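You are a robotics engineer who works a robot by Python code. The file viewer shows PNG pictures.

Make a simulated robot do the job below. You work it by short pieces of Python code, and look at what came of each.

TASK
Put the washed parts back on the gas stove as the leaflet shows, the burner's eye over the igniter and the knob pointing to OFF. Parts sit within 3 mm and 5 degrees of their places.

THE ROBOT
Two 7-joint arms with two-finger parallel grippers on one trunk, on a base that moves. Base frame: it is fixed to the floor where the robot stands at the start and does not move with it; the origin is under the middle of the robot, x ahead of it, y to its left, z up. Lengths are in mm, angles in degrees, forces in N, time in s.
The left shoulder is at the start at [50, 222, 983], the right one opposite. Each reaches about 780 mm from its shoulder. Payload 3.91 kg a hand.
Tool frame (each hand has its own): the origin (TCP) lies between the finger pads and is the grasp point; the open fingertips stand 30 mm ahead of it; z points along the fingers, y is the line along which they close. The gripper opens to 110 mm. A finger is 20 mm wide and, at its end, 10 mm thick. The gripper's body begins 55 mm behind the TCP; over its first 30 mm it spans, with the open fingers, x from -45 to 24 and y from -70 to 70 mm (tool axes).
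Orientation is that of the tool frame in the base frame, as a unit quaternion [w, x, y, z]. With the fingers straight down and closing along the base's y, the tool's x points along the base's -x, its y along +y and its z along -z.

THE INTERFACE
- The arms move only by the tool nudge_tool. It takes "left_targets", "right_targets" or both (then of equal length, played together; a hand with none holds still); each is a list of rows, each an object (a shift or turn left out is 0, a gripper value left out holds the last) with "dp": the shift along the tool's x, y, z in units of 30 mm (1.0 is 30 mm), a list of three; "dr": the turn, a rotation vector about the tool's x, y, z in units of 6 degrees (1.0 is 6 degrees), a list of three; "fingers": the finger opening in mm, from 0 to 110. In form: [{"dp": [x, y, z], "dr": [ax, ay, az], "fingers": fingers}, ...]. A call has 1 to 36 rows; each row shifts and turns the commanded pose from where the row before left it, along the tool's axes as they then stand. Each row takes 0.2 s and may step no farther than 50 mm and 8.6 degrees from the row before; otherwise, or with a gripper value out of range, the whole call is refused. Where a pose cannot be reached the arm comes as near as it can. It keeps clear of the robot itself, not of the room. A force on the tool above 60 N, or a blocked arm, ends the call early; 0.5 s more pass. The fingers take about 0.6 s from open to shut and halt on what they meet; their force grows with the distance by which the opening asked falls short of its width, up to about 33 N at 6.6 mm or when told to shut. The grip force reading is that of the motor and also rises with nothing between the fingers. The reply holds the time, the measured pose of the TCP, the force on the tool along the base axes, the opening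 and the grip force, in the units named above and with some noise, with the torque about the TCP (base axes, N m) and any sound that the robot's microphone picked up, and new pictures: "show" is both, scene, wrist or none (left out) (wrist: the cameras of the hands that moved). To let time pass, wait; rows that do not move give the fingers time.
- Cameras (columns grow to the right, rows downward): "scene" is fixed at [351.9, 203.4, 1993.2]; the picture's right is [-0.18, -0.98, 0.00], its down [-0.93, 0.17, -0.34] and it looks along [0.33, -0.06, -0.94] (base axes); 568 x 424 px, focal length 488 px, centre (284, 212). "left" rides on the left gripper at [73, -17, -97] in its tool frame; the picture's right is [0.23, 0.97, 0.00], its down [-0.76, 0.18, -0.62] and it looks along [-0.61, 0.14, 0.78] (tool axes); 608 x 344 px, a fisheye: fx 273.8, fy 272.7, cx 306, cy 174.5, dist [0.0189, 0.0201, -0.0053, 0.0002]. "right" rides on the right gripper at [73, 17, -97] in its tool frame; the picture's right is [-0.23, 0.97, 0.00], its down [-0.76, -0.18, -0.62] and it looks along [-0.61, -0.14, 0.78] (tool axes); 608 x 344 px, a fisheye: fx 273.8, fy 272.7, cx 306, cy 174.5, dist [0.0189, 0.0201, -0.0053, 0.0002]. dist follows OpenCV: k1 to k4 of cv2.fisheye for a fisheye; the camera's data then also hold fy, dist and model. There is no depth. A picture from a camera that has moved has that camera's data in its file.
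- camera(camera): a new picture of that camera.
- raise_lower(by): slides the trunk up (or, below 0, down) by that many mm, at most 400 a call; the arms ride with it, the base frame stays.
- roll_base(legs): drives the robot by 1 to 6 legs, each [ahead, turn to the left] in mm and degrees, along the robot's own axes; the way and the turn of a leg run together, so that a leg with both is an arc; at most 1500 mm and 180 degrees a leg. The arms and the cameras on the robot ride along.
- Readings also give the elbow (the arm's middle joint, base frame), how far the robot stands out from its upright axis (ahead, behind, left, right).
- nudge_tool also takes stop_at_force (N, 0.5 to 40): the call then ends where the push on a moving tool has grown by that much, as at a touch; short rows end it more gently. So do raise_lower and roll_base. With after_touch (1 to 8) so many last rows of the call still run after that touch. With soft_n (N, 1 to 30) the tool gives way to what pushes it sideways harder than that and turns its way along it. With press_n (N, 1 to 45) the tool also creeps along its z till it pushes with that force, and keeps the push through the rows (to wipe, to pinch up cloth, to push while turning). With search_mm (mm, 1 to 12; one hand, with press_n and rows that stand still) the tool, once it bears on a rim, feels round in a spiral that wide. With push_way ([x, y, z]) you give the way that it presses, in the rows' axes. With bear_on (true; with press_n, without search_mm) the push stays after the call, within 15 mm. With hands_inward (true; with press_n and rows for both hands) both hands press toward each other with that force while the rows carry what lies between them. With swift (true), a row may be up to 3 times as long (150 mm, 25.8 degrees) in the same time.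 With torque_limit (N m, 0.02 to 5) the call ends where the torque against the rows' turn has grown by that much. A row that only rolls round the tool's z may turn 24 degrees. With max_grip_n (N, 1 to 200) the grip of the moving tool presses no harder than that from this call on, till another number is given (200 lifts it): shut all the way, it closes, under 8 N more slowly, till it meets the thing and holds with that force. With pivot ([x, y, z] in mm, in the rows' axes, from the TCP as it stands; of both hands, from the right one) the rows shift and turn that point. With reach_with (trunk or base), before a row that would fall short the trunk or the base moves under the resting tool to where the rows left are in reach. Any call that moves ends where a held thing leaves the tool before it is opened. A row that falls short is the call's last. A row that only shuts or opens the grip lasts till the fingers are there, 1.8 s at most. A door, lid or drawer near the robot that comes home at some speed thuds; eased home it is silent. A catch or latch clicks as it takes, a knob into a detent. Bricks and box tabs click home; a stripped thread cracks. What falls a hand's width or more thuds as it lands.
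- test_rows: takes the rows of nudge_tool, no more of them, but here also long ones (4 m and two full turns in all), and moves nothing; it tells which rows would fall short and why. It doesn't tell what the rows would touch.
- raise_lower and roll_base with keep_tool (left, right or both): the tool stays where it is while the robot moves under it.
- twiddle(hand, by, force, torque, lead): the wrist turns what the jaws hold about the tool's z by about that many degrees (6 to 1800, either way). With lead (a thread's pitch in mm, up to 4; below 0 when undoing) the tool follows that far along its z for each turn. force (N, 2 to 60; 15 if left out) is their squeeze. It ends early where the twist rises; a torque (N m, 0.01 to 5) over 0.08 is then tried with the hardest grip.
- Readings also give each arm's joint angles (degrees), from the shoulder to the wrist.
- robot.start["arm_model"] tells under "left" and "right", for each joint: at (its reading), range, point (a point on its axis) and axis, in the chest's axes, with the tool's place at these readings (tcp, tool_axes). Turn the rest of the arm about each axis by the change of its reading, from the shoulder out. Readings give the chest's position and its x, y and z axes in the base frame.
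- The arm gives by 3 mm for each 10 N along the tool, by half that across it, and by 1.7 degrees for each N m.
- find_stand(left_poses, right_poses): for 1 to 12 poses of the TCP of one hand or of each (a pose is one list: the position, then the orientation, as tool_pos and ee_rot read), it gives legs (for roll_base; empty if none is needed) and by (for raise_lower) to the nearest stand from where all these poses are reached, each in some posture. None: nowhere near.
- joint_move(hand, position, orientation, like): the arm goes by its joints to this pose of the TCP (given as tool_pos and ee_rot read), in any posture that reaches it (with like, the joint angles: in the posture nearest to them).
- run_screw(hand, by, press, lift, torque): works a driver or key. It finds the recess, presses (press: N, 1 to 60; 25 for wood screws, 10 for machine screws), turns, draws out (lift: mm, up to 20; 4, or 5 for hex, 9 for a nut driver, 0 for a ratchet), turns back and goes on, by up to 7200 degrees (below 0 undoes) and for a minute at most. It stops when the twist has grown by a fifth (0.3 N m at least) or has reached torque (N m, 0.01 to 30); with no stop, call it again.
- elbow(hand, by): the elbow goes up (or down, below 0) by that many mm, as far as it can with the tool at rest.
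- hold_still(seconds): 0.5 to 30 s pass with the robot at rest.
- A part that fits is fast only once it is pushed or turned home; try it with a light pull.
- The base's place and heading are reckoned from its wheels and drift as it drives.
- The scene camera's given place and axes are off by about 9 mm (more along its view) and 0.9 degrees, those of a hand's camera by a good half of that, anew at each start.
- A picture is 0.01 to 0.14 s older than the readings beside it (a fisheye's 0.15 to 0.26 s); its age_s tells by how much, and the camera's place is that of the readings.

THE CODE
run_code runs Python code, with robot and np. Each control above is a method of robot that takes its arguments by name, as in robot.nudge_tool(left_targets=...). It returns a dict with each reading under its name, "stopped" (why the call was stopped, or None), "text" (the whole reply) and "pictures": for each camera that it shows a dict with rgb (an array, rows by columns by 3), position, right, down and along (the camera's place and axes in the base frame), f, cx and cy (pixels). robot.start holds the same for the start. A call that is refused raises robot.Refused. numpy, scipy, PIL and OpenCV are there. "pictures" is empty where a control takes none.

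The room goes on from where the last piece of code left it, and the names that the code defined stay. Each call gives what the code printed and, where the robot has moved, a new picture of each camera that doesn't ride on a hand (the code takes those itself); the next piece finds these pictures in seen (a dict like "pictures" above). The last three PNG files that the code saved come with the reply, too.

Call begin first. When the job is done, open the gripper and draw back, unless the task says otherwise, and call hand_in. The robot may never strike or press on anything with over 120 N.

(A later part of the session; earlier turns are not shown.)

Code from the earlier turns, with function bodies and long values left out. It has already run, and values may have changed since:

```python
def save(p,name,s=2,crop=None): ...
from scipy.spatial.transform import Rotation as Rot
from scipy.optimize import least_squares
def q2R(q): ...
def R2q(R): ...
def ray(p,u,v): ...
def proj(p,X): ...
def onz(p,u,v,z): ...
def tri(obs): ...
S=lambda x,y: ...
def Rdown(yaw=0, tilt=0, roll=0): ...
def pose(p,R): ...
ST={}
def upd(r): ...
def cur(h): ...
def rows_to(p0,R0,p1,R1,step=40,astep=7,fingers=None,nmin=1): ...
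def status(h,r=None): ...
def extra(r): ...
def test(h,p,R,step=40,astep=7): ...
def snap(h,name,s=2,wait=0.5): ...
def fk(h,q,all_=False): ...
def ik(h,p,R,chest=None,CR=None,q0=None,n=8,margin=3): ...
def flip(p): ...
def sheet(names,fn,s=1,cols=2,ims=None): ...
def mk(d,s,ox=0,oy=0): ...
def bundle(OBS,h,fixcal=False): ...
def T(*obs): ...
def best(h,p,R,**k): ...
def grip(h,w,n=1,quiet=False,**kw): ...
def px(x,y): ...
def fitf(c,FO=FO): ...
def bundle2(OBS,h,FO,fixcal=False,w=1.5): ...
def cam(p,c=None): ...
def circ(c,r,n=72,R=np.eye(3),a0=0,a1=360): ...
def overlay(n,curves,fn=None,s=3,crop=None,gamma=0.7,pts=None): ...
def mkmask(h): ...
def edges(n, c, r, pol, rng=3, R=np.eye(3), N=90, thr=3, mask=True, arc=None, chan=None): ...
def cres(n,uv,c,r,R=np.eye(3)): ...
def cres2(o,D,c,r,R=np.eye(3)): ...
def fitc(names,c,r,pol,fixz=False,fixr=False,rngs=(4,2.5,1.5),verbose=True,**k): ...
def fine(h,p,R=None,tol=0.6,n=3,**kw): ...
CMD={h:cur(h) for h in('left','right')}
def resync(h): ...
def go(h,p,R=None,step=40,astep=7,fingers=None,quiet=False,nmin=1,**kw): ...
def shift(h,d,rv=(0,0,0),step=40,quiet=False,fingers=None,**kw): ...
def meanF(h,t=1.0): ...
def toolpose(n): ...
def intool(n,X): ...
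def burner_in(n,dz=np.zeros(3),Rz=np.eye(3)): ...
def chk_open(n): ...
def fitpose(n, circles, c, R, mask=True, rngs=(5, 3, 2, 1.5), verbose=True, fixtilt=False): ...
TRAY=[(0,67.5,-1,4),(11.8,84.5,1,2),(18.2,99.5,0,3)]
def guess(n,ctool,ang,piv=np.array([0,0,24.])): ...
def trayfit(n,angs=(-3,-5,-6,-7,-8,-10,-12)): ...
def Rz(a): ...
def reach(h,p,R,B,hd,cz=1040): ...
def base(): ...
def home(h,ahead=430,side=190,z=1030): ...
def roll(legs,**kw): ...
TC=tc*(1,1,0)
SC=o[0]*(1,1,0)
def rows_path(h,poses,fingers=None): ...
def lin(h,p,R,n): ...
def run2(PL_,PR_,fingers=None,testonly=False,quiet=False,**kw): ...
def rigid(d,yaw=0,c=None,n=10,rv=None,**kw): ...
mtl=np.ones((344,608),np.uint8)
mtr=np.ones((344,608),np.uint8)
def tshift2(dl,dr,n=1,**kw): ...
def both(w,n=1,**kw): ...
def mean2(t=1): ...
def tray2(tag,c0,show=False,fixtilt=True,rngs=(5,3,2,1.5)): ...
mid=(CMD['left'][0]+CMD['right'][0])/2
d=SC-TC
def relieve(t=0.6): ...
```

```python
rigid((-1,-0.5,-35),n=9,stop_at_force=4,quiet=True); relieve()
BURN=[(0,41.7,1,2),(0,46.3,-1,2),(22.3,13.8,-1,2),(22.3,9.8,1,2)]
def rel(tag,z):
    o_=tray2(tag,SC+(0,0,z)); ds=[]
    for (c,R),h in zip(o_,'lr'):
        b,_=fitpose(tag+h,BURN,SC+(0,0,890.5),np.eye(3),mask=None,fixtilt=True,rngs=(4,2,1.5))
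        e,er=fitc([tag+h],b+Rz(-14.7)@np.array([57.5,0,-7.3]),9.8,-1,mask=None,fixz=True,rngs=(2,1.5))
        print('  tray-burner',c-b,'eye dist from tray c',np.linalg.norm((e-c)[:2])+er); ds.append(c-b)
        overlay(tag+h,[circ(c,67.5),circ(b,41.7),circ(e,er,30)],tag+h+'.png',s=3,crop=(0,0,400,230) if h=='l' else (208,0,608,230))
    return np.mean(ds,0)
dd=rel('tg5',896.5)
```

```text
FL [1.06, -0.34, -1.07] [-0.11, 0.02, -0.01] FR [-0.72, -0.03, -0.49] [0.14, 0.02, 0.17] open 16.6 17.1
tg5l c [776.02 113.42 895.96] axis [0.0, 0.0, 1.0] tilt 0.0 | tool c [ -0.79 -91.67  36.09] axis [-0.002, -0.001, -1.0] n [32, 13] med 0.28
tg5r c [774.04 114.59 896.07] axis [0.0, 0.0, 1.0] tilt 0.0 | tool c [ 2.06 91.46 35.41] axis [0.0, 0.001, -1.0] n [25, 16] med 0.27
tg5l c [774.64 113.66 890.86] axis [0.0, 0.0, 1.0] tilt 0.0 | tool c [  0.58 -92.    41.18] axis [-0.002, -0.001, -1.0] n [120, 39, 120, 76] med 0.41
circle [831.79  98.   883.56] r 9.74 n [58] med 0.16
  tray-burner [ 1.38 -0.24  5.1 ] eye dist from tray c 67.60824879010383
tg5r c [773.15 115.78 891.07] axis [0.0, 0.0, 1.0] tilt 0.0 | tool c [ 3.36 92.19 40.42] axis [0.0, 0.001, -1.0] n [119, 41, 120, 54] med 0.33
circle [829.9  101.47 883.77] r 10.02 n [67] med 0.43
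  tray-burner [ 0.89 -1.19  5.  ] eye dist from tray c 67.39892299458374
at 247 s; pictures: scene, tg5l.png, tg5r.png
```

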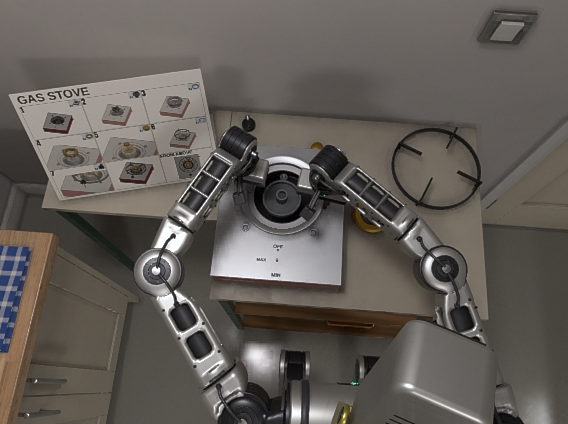

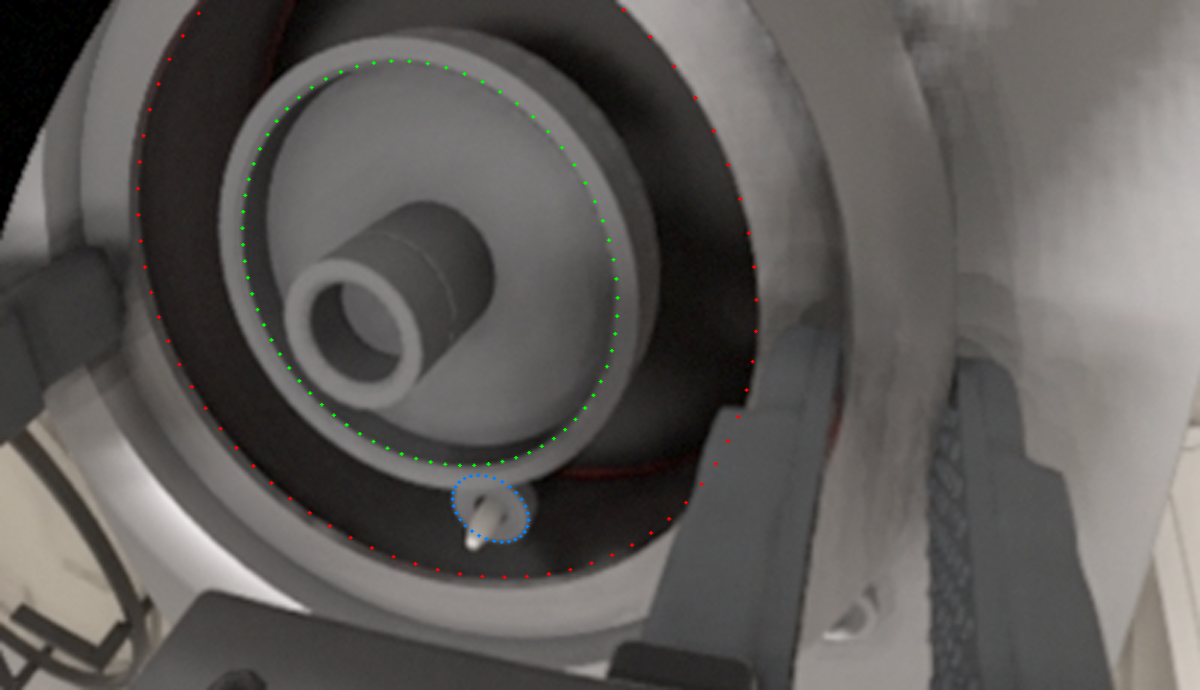

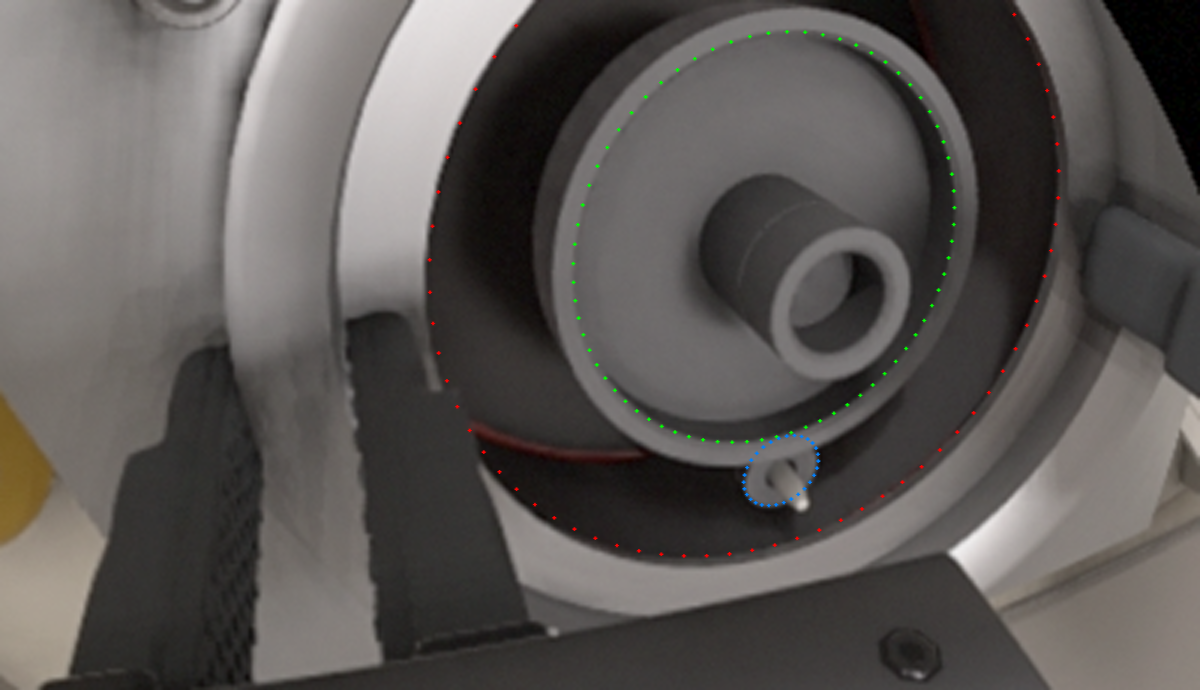

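```python
rigid((0.2,0.3,-10),n=5,stop_at_force=3,quiet=True); mean2(0.6)
r=rigid((0,0,-7),n=7,stop_at_force=3); mean2(1)
dd=rel('tg6',879.5)
```

```text
resync left [-1.26  1.83  9.93]
left t 248.5 pos [811.9 197.1 930. ] z [ 0.  0. -1.] x [-0.91  0.41  0.  ] F [0.1, 1.1, -1.4] T [-0.08, 0.0, -0.09] open 16.6 grip 19.4 q [104.0, 40.0, -98.5, 69.8, -80.3, 94.1, -160.9] STOP:stopped in row 3 (left hand): the force on the tool changed by as much as was asked; the commanded pose now lies on the row's line, as far along as the tool got
resync right [-0.65  0.04  8.67]
right t 248.5 pos [738.9  27.8 928.4] z [ 0.  0. -1.] x [-0.91  0.41  0.  ] F [-0.6, -1.0, 0.6] T [0.19, -0.01, 0.15] open 16.7 grip 19.6 q [101.1, -15.5, -93.8, 37.6, -78.2, 94.3, -116.3] STOP:stopped in row 3 (left hand): the force on the tool changed by as much as was asked; the commanded pose now lies on the row's line, as far along as the tool got
FL [1.5, 1.92, -0.97] [-0.08, 0.01, -0.09] FR [-0.76, -2.17, 0.01] [0.13, -0.04, 0.11] open 16.6 16.7
left t 250.9 pos [811.7 197.4 922. ] z [ 0.  0. -1.] x [-0.91  0.41  0.  ] F [1.8, 1.8, -0.6] T [-0.05, 0.04, -0.05] open 16.6 grip 19.1 q [103.3, 40.1, -98.6, 70.0, -80.6, 93.4, -160.7] 
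right t 250.9 pos [739.4  29.6 921.2] z [ 0. -0. -1.] x [-0.91  0.41 -0.  ] F [-2.3, -2.8, -0.5] T [0.12, -0.07, 0.12] open 16.7 grip 19.4 q [100.5, -15.1, -94.1, 38.7, -78.5, 93.5, -115.7] 
FL [1.25, 2.68, -1.19] [-0.03, 0.06, -0.08] FR [-1.68, -2.79, 0.15] [0.13, -0.09, 0.1] open 16.6 16.7
tg6l c [778.11 113.03 880.1 ] axis [0.0, 0.0, 1.0] tilt 0.0 | tool c [ -3.26 -90.61  42.49] axis [-0.0, 0.001, -1.0] n [3, 19, 5] med 0.55
tg6r c [776.   112.06 879.22] axis [0.0, 0.0, 1.0] tilt 0.0 | tool c [-0.27 90.86 43.01] axis [-0.002, 0.001, -1.0] n [2, 24, 11] med 0.58
tg6l c [773.61 114.28 891.05] axis [0.0, 0.0, 1.0] tilt 0.0 | tool c [  1.36 -91.28  31.54] axis [-0.0, 0.001, -1.0] n [117, 38, 120, 58] med 0.41
circle [830.16  98.65 883.75] r 10.11 n [59] med 0.43
  tray-burner [  4.51  -1.25 -10.95] eye dist from tray c 64.11116776286052
tg6r c [773.69 115.67 891.01] axis [0.0, 0.0, 1.0] tilt 0.0 | tool c [ 3.3  93.22 31.21] axis [-0.002, 0.001, -1.0] n [118, 37, 120, 54] med 0.37
circle [830.73 101.24 883.71] r 9.97 n [66] med 0.31
  tray-burner [  2.31  -3.6  -11.79] eye dist from tray c 65.76518596975802
at 252 s; pictures: scene, tg6l.png, tg6r.png
```

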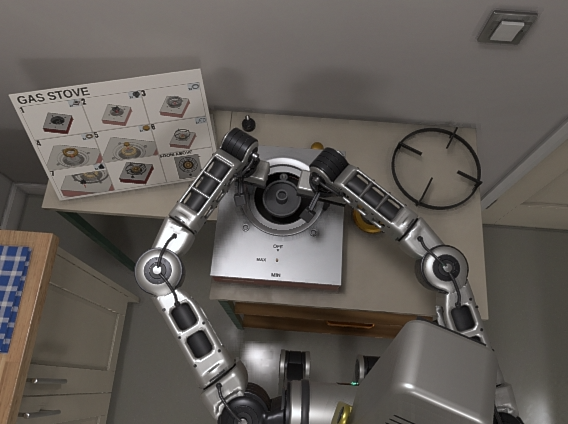

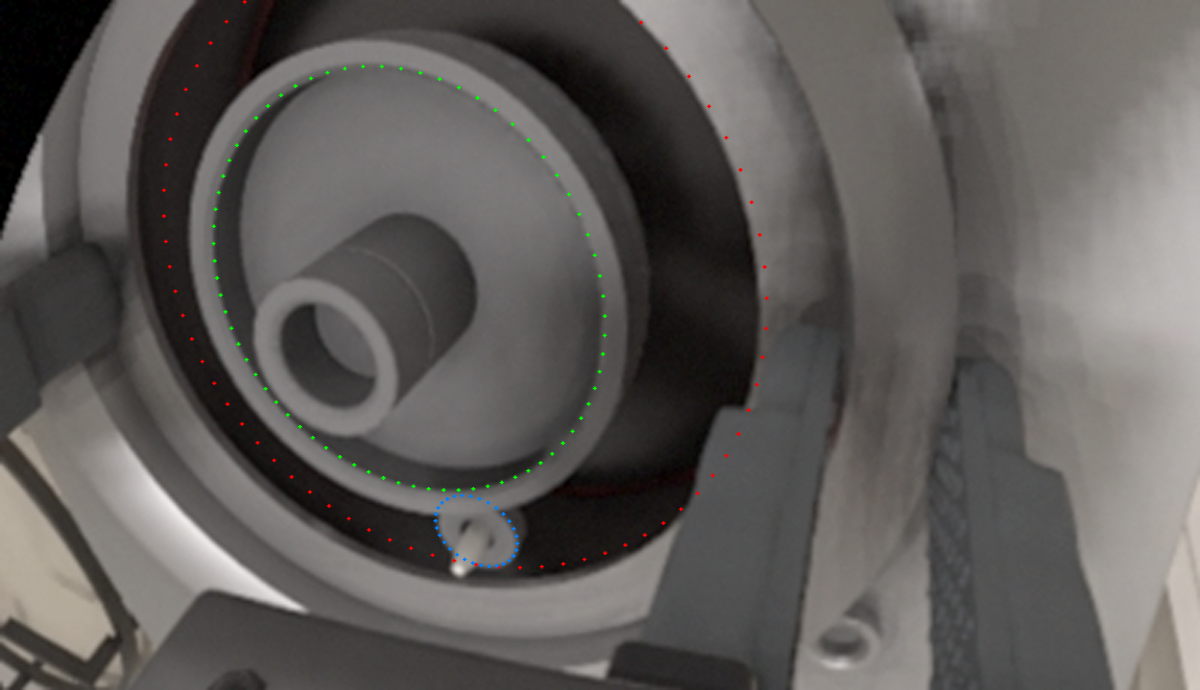

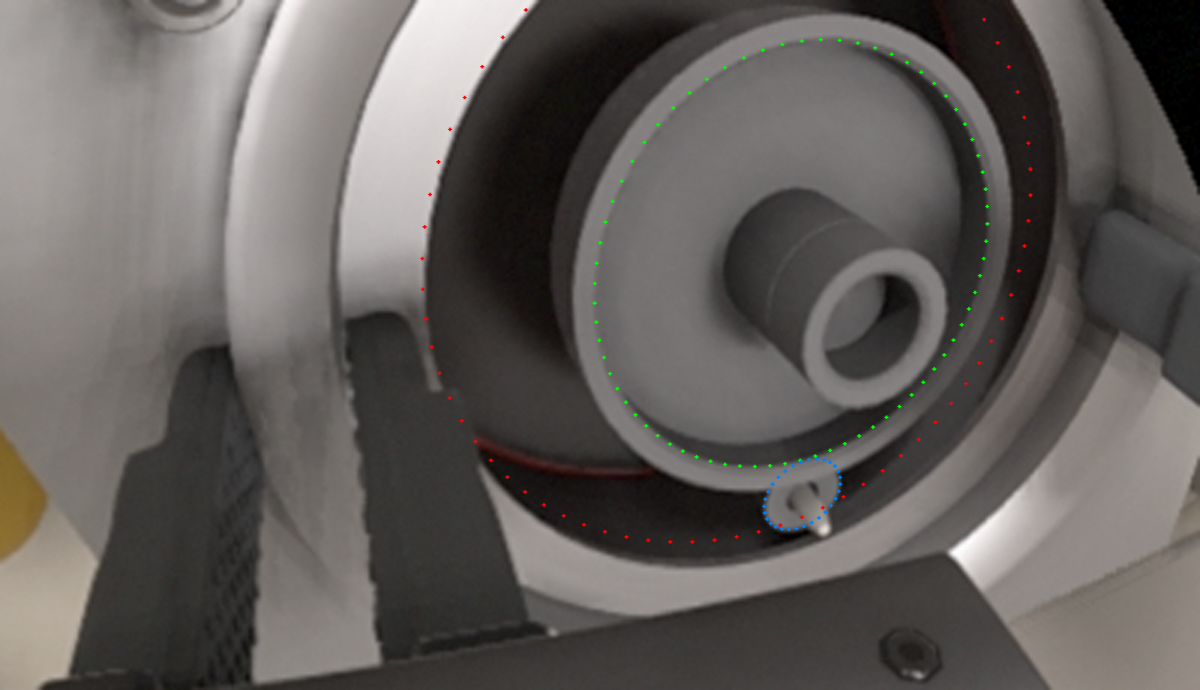

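```python
relieve()
dd=rel('tg6',886.5)
for i in range(6):
    rigid((0,0,-2),n=2,quiet=True); a,b=mean2(0.6); print('  z',ST['left_tool_pos'][2],ST['right_tool_pos'][2],'sum',a+b)
    if (a+b)[2]>0.3: break
z=(ST['left_tool_pos'][2]+ST['right_tool_pos'][2])/2-35.5
dd=rel('tg7',z)
```

```text
FL [1.23, 2.93, -0.83] [-0.03, 0.04, -0.05] FR [-1.28, -2.66, 0.18] [0.11, -0.05, 0.1] open 16.6 16.7
tg6l c [774.46 112.93 886.7 ] axis [0.0, 0.0, 1.0] tilt 0.0 | tool c [ -0.24 -91.82  35.96] axis [0.001, 0.001, -1.0] n [2, 32, 16] med 0.34
tg6r c [774.38 111.87 886.62] axis [0.0, 0.0, 1.0] tilt 0.0 | tool c [ 1.66 91.5  35.58] axis [-0.001, 0.001, -1.0] n [31, 17] med 0.2
tg6l c [773.62 114.33 891.23] axis [0.0, 0.0, 1.0] tilt 0.0 | tool c [  1.1  -90.87  31.43] axis [0.001, 0.001, -1.0] n [118, 33, 120, 65] med 0.42
circle [830.49  98.76 883.93] r 9.88 n [62] med 0.27
  tray-burner [ 0.84 -1.4  -4.53] eye dist from tray c 67.6743543214431
tg6r c [773.9  114.27 891.22] axis [0.0, 0.0, 1.0] tilt 0.0 | tool c [ 3.07 93.49 30.98] axis [-0.001, 0.001, -1.0] n [119, 34, 120, 57] med 0.36
circle [831.    99.83 883.92] r 9.92 n [72] med 0.35
  tray-burner [ 0.48 -2.39 -4.6 ] eye dist from tray c 67.81277953876265
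FL [0.76, 1.57, -1.02] [-0.03, 0.06, -0.05] FR [-0.73, -1.82, -0.09] [0.15, -0.1, 0.11] open 16.6 16.7
  z 918.9 918.5 sum [ 0.03 -0.25 -1.11]
FL [0.82, 0.76, -0.49] [-0.09, 0.03, -0.01] FR [-1.11, 0.66, 0.71] [0.17, -0.06, 0.13] open 16.6 16.7
  z 919.1 917.5 sum [-0.29  1.42  0.22]
FL [0.25, 1.15, 0.48] [-0.19, -0.03, -0.01] FR [0.0, 2.01, 3.67] [0.12, -0.08, 0.13] open 16.6 16.7
  z 917.6 917.4 sum [0.25 3.16 4.15]
tg7l c [776.4  112.41 883.43] axis [0.0, 0.0, 1.0] tilt 0.0 | tool c [ -1.11 -91.27  34.94] axis [-0.006, -0.004, -1.0] n [3, 31, 17] med 0.43
tg7r c [774.58 113.9  882.19] axis [0.0, 0.0, 1.0] tilt 0.0 | tool c [ 0.79 91.02 36.44] axis [-0.003, 0.003, -1.0] n [3, 31, 19] med 0.29
tg7l c [774.86 112.86 891.13] axis [0.0, 0.0, 1.0] tilt 0.0 | tool c [  0.43 -91.51  27.24] axis [-0.006, -0.004, -1.0] n [108, 30, 120, 89] med 0.5
circle [831.55  97.05 883.83] r 10.37 n [62] med 0.31
  tray-burner [ 1.54 -0.44 -7.69] eye dist from tray c 67.6213859238049
tg7r c [773.96 116.61 891.07] axis [0.0, 0.0, 1.0] tilt 0.0 | tool c [ 2.44 93.27 27.57] axis [-0.003, 0.003, -1.0] n [116, 34, 119, 51] med 0.43
circle [830.99 102.2  883.77] r 9.91 n [67] med 0.24
  tray-burner [ 0.62 -2.71 -8.87] eye dist from tray c 67.52936507233909
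at 258 s; pictures: scene, tg6r.png, tg7l.png, tg7r.png
```

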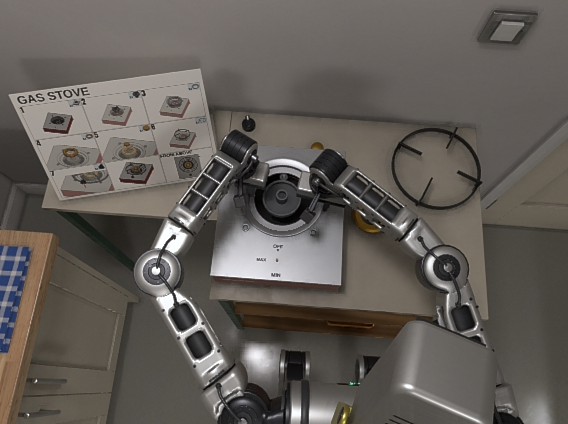

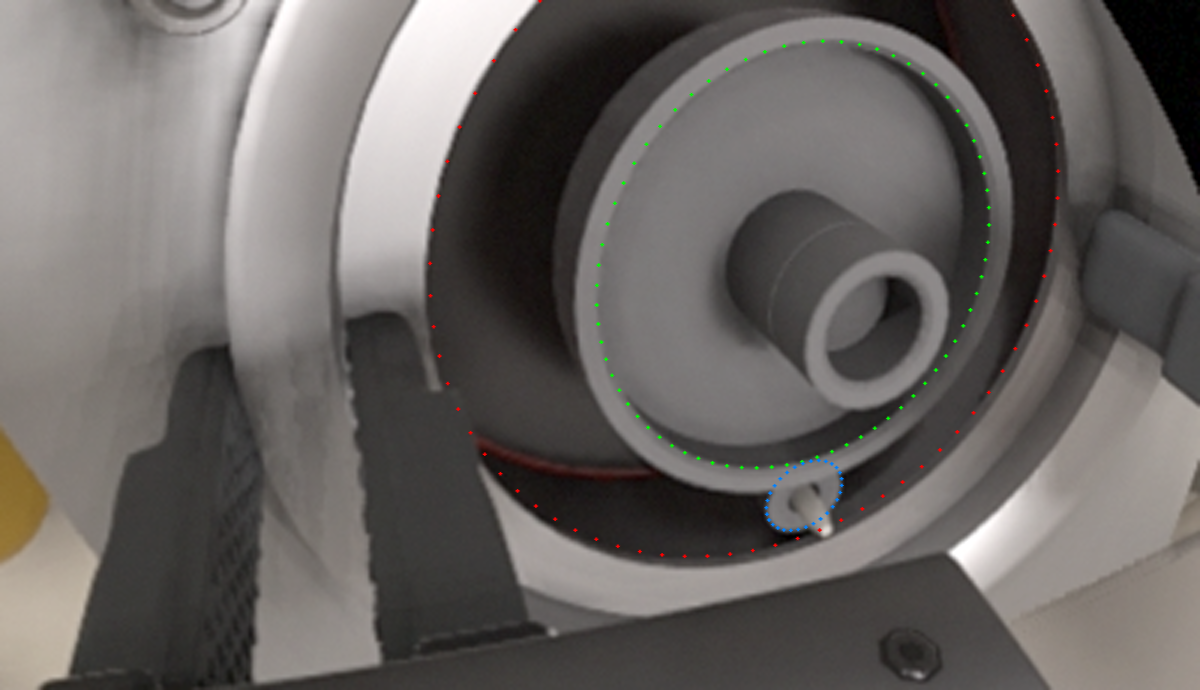

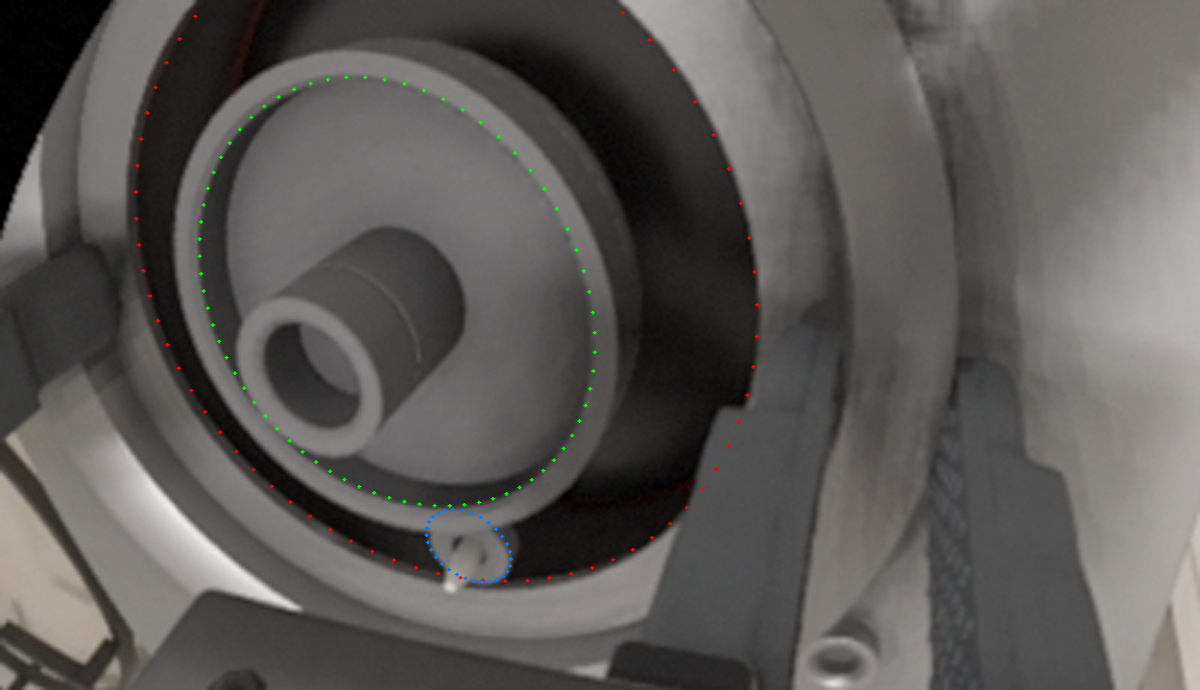

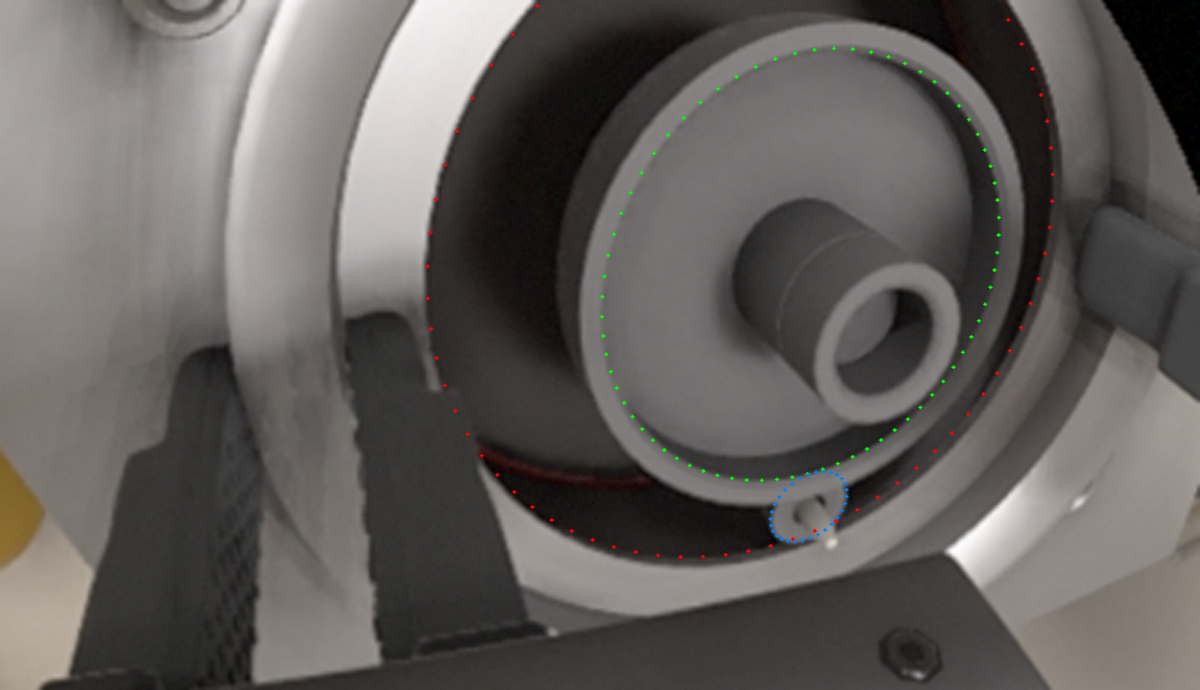

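```python
rigid((-0.6,1.8,0.5),n=2,quiet=True); mean2(0.6)
for i in range(7):
    rigid((0,0,-1.5),n=2,quiet=True); a,b=mean2(0.6); print('  z',ST['left_tool_pos'][2],ST['right_tool_pos'][2],'sum',a+b)
    if (a+b)[2]>1.5: break
z=(ST['left_tool_pos'][2]+ST['right_tool_pos'][2])/2-35.5
TRAY2=[(0,69,1,4),(11.8,84.5,1,2),(18.2,99.5,0,3)]
TRAY0=TRAY; TRAY=TRAY2
dd=rel('tg8',z)
```

```text
FL [-1.26, -1.11, -0.8] [-0.07, 0.08, -0.19] FR [1.14, 1.38, 0.08] [0.17, -0.16, 0.01] open 16.6 16.7
FL [-0.05, -0.47, -0.94] [-0.12, 0.12, -0.07] FR [-0.4, 0.88, 0.63] [0.19, -0.11, 0.13] open 16.6 16.7
  z 914.4 915.4 sum [-0.45  0.41 -0.31]
FL [0.43, -2.3, 1.08] [-0.16, 0.11, -0.1] FR [-0.35, 0.64, 4.5] [0.11, -0.01, 0.13] open 16.6 16.7
  z 914.2 915.4 sum [ 0.08 -1.66  5.58]
tg8l c [775.52 113.66 881.28] axis [0.0, 0.0, 1.0] tilt 0.0 | tool c [ -1.2  -91.58  34.03] axis [-0.001, -0.004, -1.0] n [64, 24, 8] med 0.49
tg8r c [775.03 113.93 881.26] axis [0.0, 0.0, 1.0] tilt 0.0 | tool c [ 0.2  91.29 34.82] axis [-0.001, 0.0, -1.0] n [63, 11, 11] med 0.26
tg8l c [774.5  113.22 890.45] axis [0.0, 0.0, 1.0] tilt 0.0 | tool c [ -0.45 -92.44  24.86] axis [-0.001, -0.004, -1.0] n [109, 27, 120, 80] med 0.51
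circle [830.71  97.61 883.15] r 10.18 n [54] med 0.43
  tray-burner [ 1.03  0.44 -9.17] eye dist from tray c 67.65059480258236
tg8r c [774.35 115.31 891.2 ] axis [0.0, 0.0, 1.0] tilt 0.0 | tool c [ 1.38 92.27 24.88] axis [-0.001, 0.0, -1.0] n [117, 32, 120, 58] med 0.4
circle [830.97 100.78 883.9 ] r 9.72 n [58] med 0.35
  tray-burner [ 0.68 -1.38 -9.94] eye dist from tray c 67.17690887880396
at 263 s; pictures: scene, tg8l.png, tg8r.png
```

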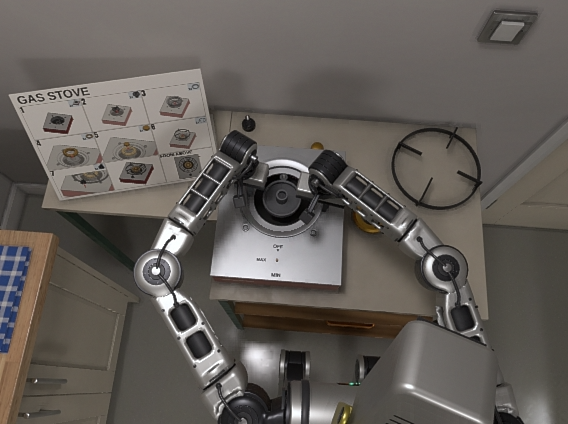

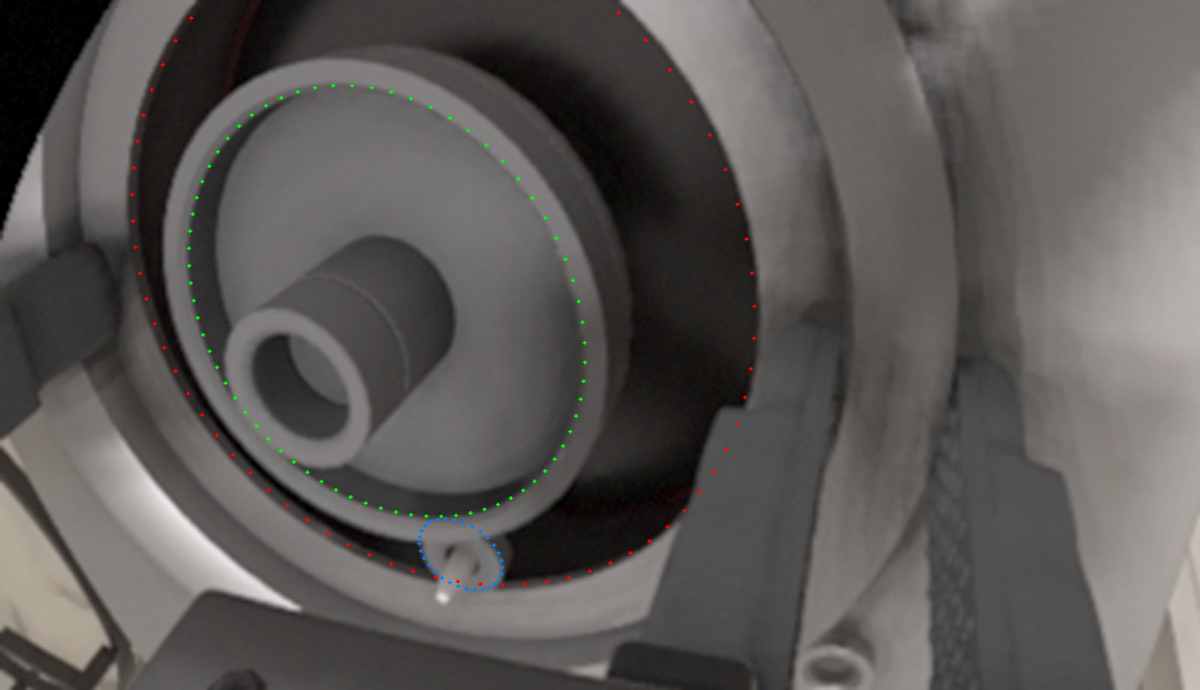

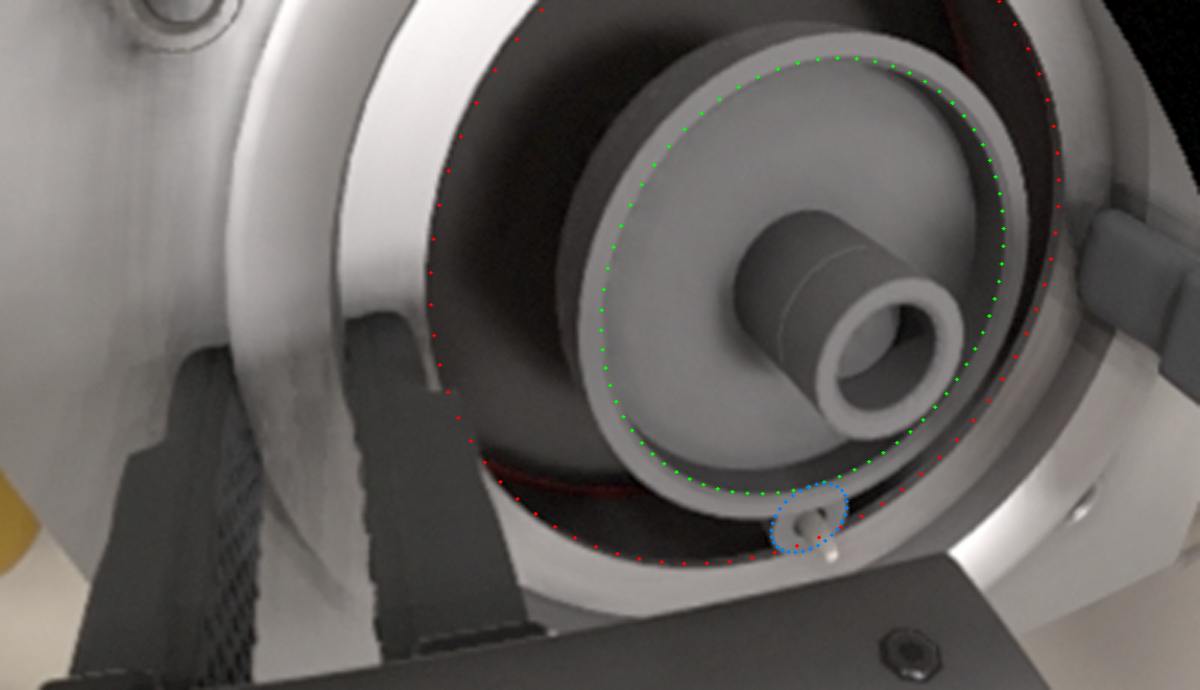

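```python
rigid((0,0,1.2),n=1,quiet=True); mean2(0.5)
both(22); mean2(0.6); both(26)
rigid((0,0,50),n=8); 
snap('left','tg9l',s=2); snap('right','tg9r',s=2)
for h in 'lr':
    c,R=fitpose('tg9'+h,TRAY,SC+(0,0,876.5),np.eye(3),mask=mtl if h=='l' else mtr,rngs=(4,2,1.5))
    b,_=fitpose('tg9'+h,BURN,SC+(0,0,890.5),np.eye(3),mask=None,fixtilt=True,rngs=(4,2,1.5)); print(c-b)
```

```text
FL [-0.38, -2.76, -1.6] [-0.07, 0.05, -0.1] FR [-0.39, 0.38, 2.69] [0.2, -0.07, 0.12] open 16.6 16.7
left t 264.3 pos [811.1 198.8 917.3] z [ 0.  0. -1.] x [-0.92  0.4   0.  ] F [0.5, -0.1, -0.5] T [-0.02, 0.01, 0.0] open 21.8 grip 0.0 q [102.7, 40.8, -98.6, 70.8, -80.9, 92.8, -160.6] 
right t 264.3 pos [738.2  30.1 915.4] z [ 0.  0. -1.] x [-0.91  0.41 -0.  ] F [0.5, 0.9, 2.2] T [-0.01, 0.04, -0.04] open 21.4 grip 0.1 q [99.8, -14.8, -94.3, 39.6, -78.7, 92.8, -115.2] 
FL [-0.07, 0.23, -0.33] [-0.01, 0.01, 0.0] FR [0.59, 1.28, 2.92] [-0.03, 0.02, 0.0] open 21.8 21.4
left t 265.5 pos [810.5 198.3 915.7] z [ 0.  0. -1.] x [-0.92  0.4   0.  ] F [-1.0, -0.3, -0.2] T [-0.02, 0.04, 0.0] open 25.5 grip 0.1 q [102.6, 40.8, -98.6, 71.0, -80.9, 92.7, -160.6] 
right t 265.5 pos [738.1  30.1 915.4] z [ 0. -0. -1.] x [-0.91  0.41 -0.  ] F [0.3, 0.9, 2.8] T [-0.04, 0.01, -0.01] open 25.4 grip 0.1 q [99.8, -14.9, -94.3, 39.5, -78.7, 92.9, -115.2] 
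left t 267.5 pos [812.5 198.3 966. ] z [ 0.  0. -1.] x [-0.92  0.4   0.  ] F [0.0, 1.2, 0.2] T [0.02, 0.0, 0.0] open 25.5 grip 0.1 q [106.9, 38.9, -96.7, 67.2, -79.4, 98.6, -162.0] 
right t 267.5 pos [737.8  29.7 963.3] z [ 0.  0. -1.] x [-0.91  0.41 -0.  ] F [-0.1, 0.7, 0.6] T [0.0, -0.04, -0.01] open 25.3 grip 0.1 q [104.6, -16.8, -91.9, 34.5, -76.9, 97.9, -117.5] 
tg9l c [775.   115.04 877.1 ] axis [0.007, -0.014, 1.0] tilt 0.89 | tool c [  0.54 -91.42  88.96] axis [-0.012, -0.01, -1.0] n [68, 64, 56] med 0.57
tg9l c [774.73 114.21 890.94] axis [0.0, 0.0, 1.0] tilt 0.0 | tool c [  0.45 -92.3   75.11] axis [-0.0, 0.0, -1.0] n [120, 63, 120, 116] med 0.45
[  0.27   0.84 -13.85]
tg9r c [775.5  114.72 875.81] axis [0.03, -0.012, 0.999] tilt 1.84 | tool c [-0.33 91.83 88.34] axis [-0.031, 0.004, -1.0] n [61, 53, 50] med 0.41
tg9r c [774.65 115.14 890.48] axis [0.0, 0.0, 1.0] tilt 0.0 | tool c [ 0.63 91.9  73.68] axis [0.001, 0.003, -1.0] n [120, 65, 120, 109] med 0.36
[  0.85  -0.42 -14.66]
at 269 s; pictures: scene, tg9l.png, tg9r.png
```

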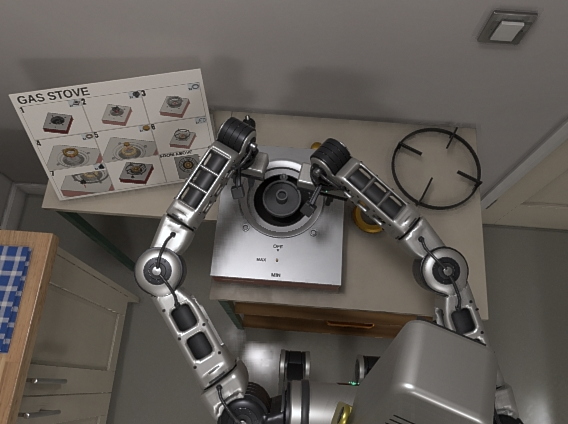

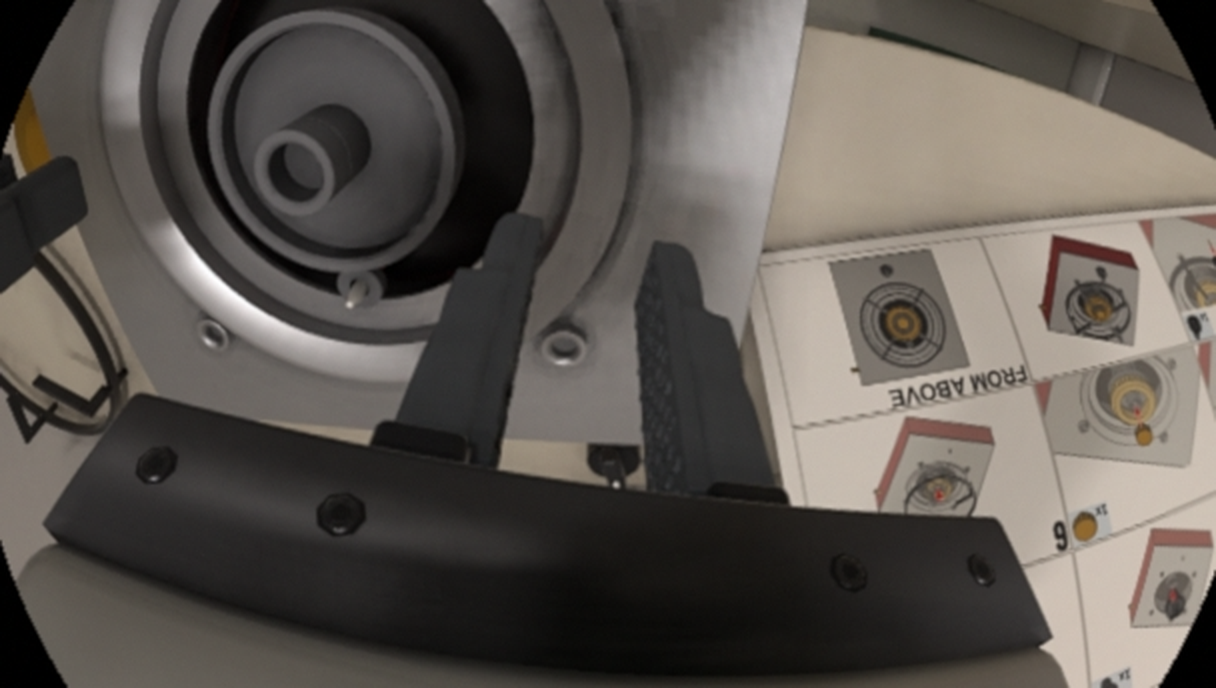

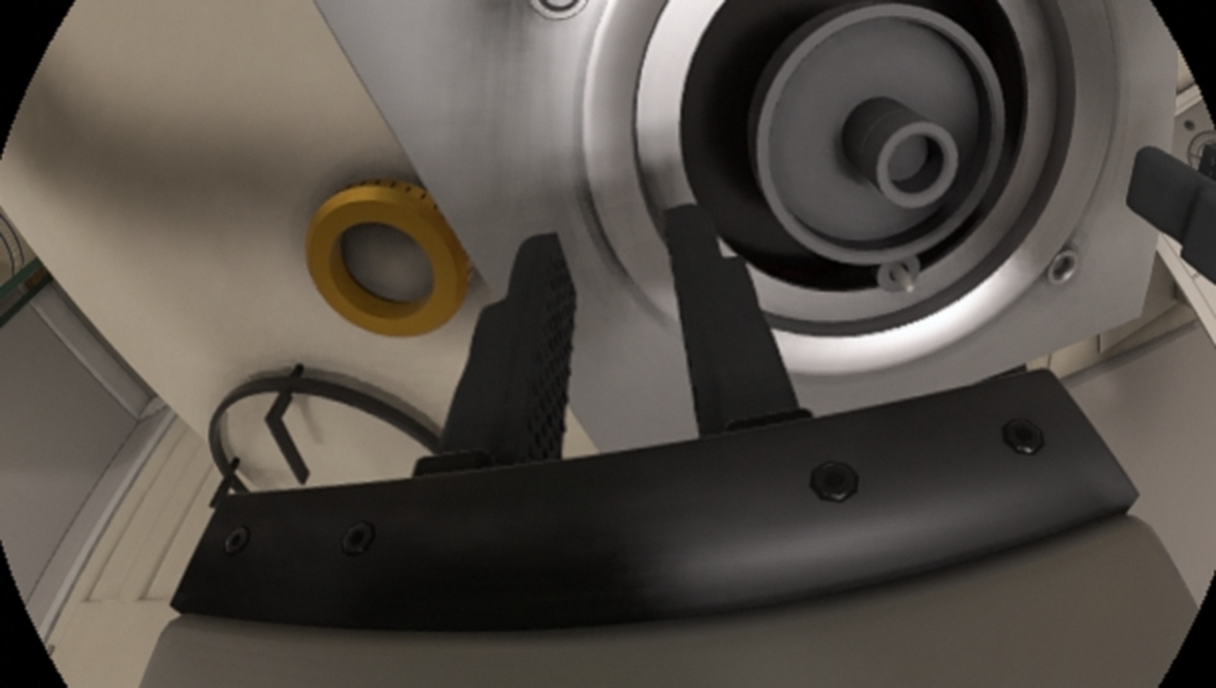

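```python
go('right',(700,-120,990),Rdown(-20),fingers=110)
go('right',(740,-330,960),Rdown(-25,12)); snap('right','rg0',s=2)
go('left',SC+(0,0,1010),Rdown(-14,0,-20),fingers=110); snap('left','lv0',s=0)
go('left',SC+(0,0,1010),Rdown(-14,0,-150)); snap('left','lv1',s=0)
def fitmulti(names,circles,c,R=np.eye(3),mask=True,rngs=(4,2,1.5),fixtilt=False,N=120):
    c=np.array(c,float)
    for rng in rngs:
        E=[]
        for n in names:
            p=cam(n)
            for dz,r,pol,thr in circles:
                uv=edges(n,c+R[:,2]*dz,r,pol,rng,R=R,thr=thr,mask=mask,N=N)
                if len(uv): E.append((p['position'],dz,r,np.array([ray(p,*a)[1] for a in uv])))
        def un(x): return x[:3],(R if fixtilt else Rot.from_rotvec([x[3]/100,x[4]/100,0]).as_matrix()@R)
        def f(x):
            cc,RR=un(x); return np.concatenate([cres2(o,D,cc+RR[:,2]*dz,r,RR) for o,dz,r,D in E])
        s=least_squares(f,np.r_[c,0,0],loss='soft_l1',f_scale=.4); c,R=un(s.x)
    print(names,'c',c,'axis',R[:,2].round(3).tolist(),'tilt',round(np.degrees(np.arccos(R[2,2])),2),'n',[len(e[3]) for e in E],'med',np.median(np.abs(s.fun)).round(2))
    return c,R
c,R=fitmulti(['lv0','lv1'],TRAY[:2],SC+(0,0,876)); b,Rb_=fitmulti(['lv0','lv1'],BURN,SC+(0,0,890.5))
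sheet(['lv0','lv1'],'a.png',1.5)
```

```text
right t 269.8 pos [ 696.9 -119.6  990.5] z [ 0. -0. -1.] x [-0.94  0.34 -0.  ] F [-0.7, -0.2, 0.1] T [-0.01, -0.01, -0.01] open 110.0 grip 0.1 q [107.0, 15.3, -89.8, 69.4, -76.4, 100.1, -118.4] 
right t 271.5 pos [ 744.  -330.6  960.4] z [ 0.18 -0.09 -0.98] x [-0.89  0.41 -0.2 ] F [0.8, 1.3, 1.0] T [0.0, 0.03, -0.02] open 110.0 grip 0.1 q [103.5, 32.5, -94.3, 61.1, -89.1, 89.2, -140.3] 
left t 273.4 pos [ 776.1  113.4 1010.5] z [ 0. -0. -1.] x [-0.99 -0.11 -0.  ] F [-0.7, 0.0, 0.3] T [-0.03, 0.03, 0.03] open 110.0 grip 0.0 q [110.9, 29.5, -94.8, 68.7, -75.0, 101.4, -120.3] 
left t 278.0 pos [ 776.6  111.9 1009.8] z [ 0.  0. -1.] x [ 0.72 -0.7   0.  ] F [-0.5, 0.5, -0.4] T [-0.01, 0.02, 0.01] open 110.0 grip 0.0 q [117.6, 28.2, -106.5, 68.4, -66.7, 96.4, 7.5] 
['lv0', 'lv1'] c [773.76 115.32 876.2 ] axis [-0.006, -0.001, 1.0] tilt 0.36 n [92, 89, 102, 92] med 0.29
['lv0', 'lv1'] c [773.85 115.36 890.95] axis [0.001, -0.02, 1.0] tilt 1.13 n [120, 112, 119, 120, 120, 116, 112, 116] med 0.41
at 278 s; pictures: scene, rg0.png, a.png
```

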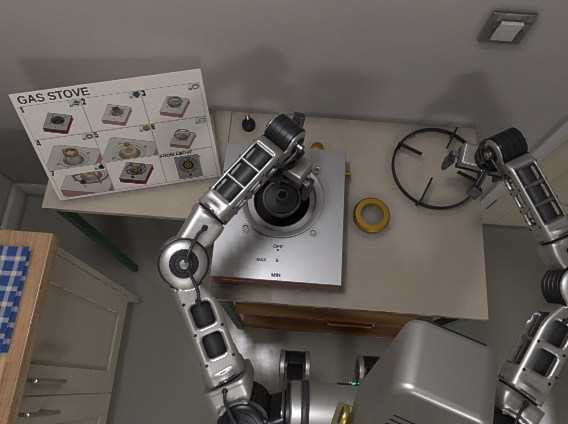

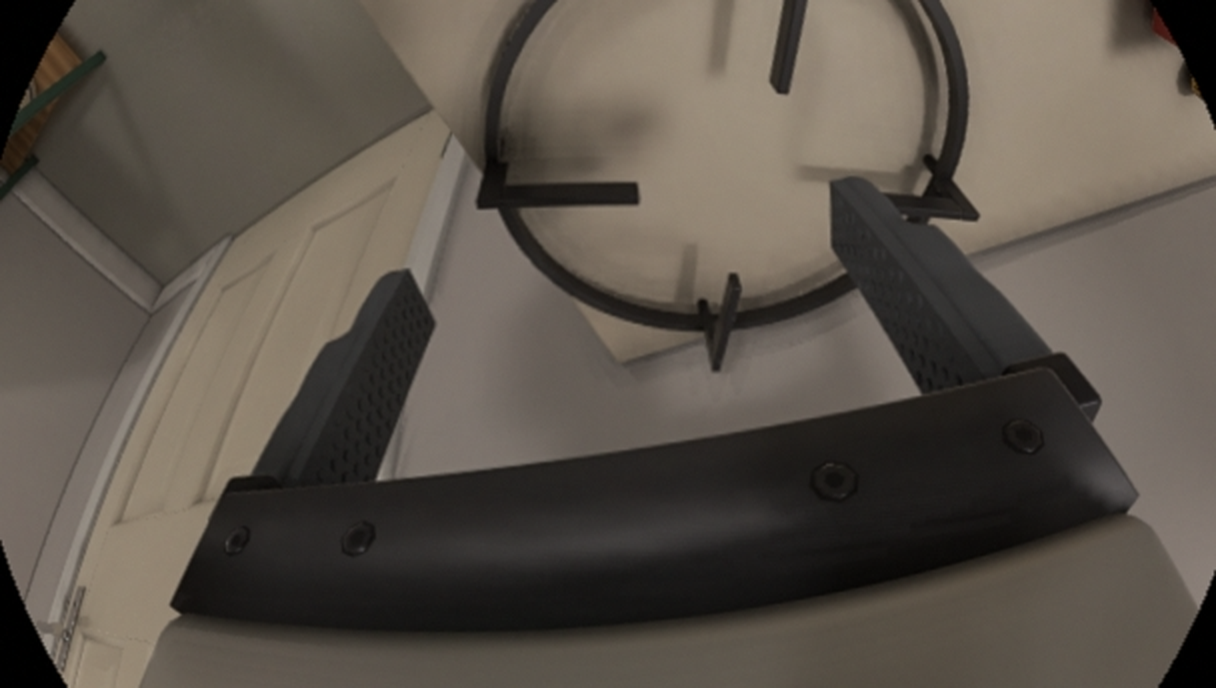

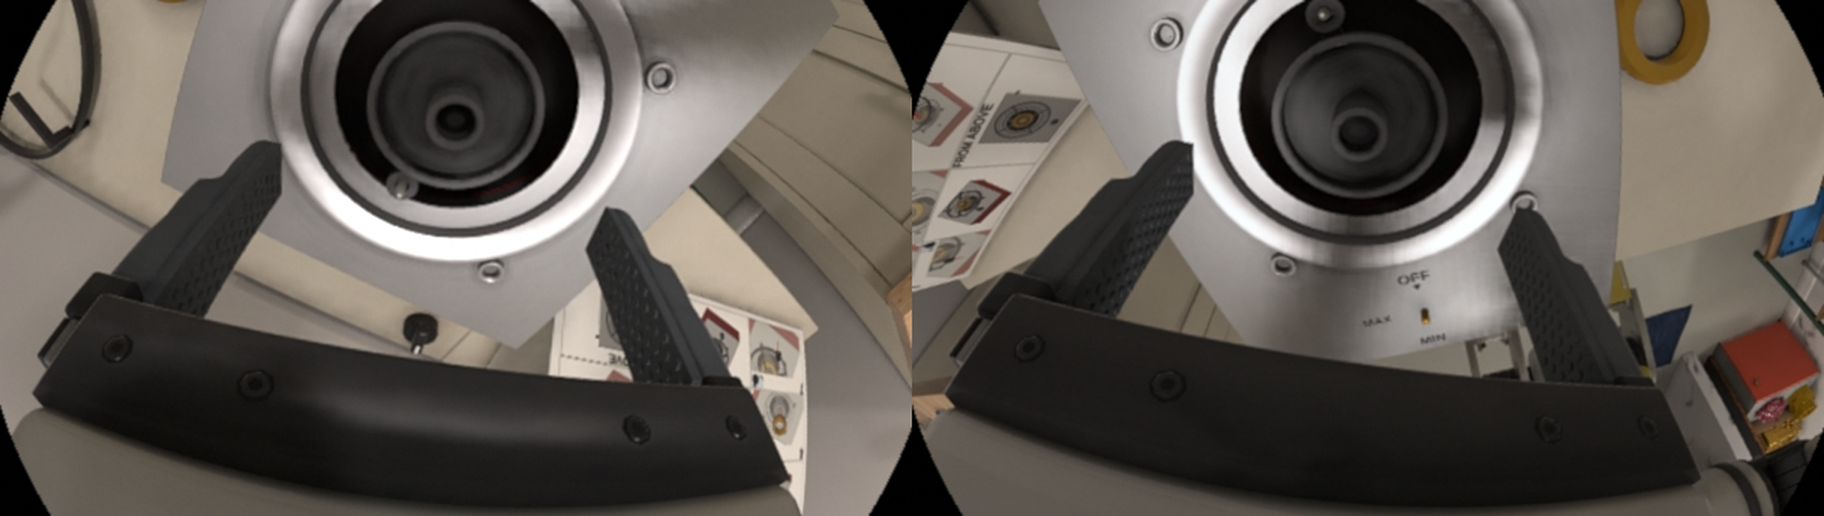

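```python
SC=np.array([774.3,114.8,0])
go('right',(560,-380,990),Rdown(-25,0)); 
rc,_=T(('tg9r',388,258,2,0,0),('ra0',866,197,2,0,0)); print(rc)
RC0=rc*(1,1,0)
go('left',(760,20,1000),Rdown(-14.5,0,-100))
test('left',RC0+(0,0,950),Rdown(-14.5,0,-20)); 
go('left',RC0+(0,0,950),Rdown(-14.5,0,-20)); snap('left','lr0',s=2)
test('left',RC0+(0,0,900),Rdown(-14.5,0,-90))
go('left',RC0+(0,0,950),Rdown(-14.5,0,-90));go('left',RC0+(0,0,900),Rdown(-14.5,0,-90),step=15); snap('left','lr1',s=2)
```

```text
right t 280.0 pos [ 562.7 -380.8  991.8] z [ 0.  0. -1.] x [-0.91  0.42 -0.  ] F [0.2, -0.2, 0.5] T [-0.02, 0.01, 0.01] open 110.0 grip 0.1 q [111.4, 62.3, -91.6, 93.6, -78.7, 106.4, -135.9] 
[ 716.9  -107.63  809.36]
left t 282.0 pos [759.6  18.  997.4] z [-0.  0. -1.] x [-0.08 -1.    0.  ] F [-0.5, -0.1, 0.0] T [0.04, -0.01, -0.02] open 110.0 grip 0.1 q [111.8, 14.8, -99.6, 60.6, -69.6, 97.1, -35.6] 
every row is in reach
left t 285.0 pos [ 715.1 -108.6  949.3] z [ 0.  0. -1.] x [-1.   -0.09 -0.  ] F [0.2, -0.3, 0.6] T [0.01, 0.0, 0.05] open 110.0 grip 0.1 q [104.4, -5.4, -95.3, 47.9, -74.9, 94.7, -107.8] 
every row is in reach
left t 288.0 pos [ 718.2 -106.8  950.1] z [-0. -0. -1.] x [-0.24 -0.97  0.  ] F [-0.3, 0.1, 0.6] T [0.0, -0.02, -0.01] open 110.0 grip 0.1 q [106.7, -6.0, -100.5, 46.9, -69.5, 92.7, -38.8] 
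left t 289.3 pos [ 718.7 -107.6  900.5] z [-0.  0. -1.] x [-0.25 -0.97  0.  ] F [0.0, -0.3, 0.7] T [0.04, -0.02, 0.0] open 110.0 grip 0.1 q [102.0, -4.8, -102.5, 50.5, -72.0, 87.5, -37.2]
at 290 s; pictures: scene, lr0.png, lr1.png
```

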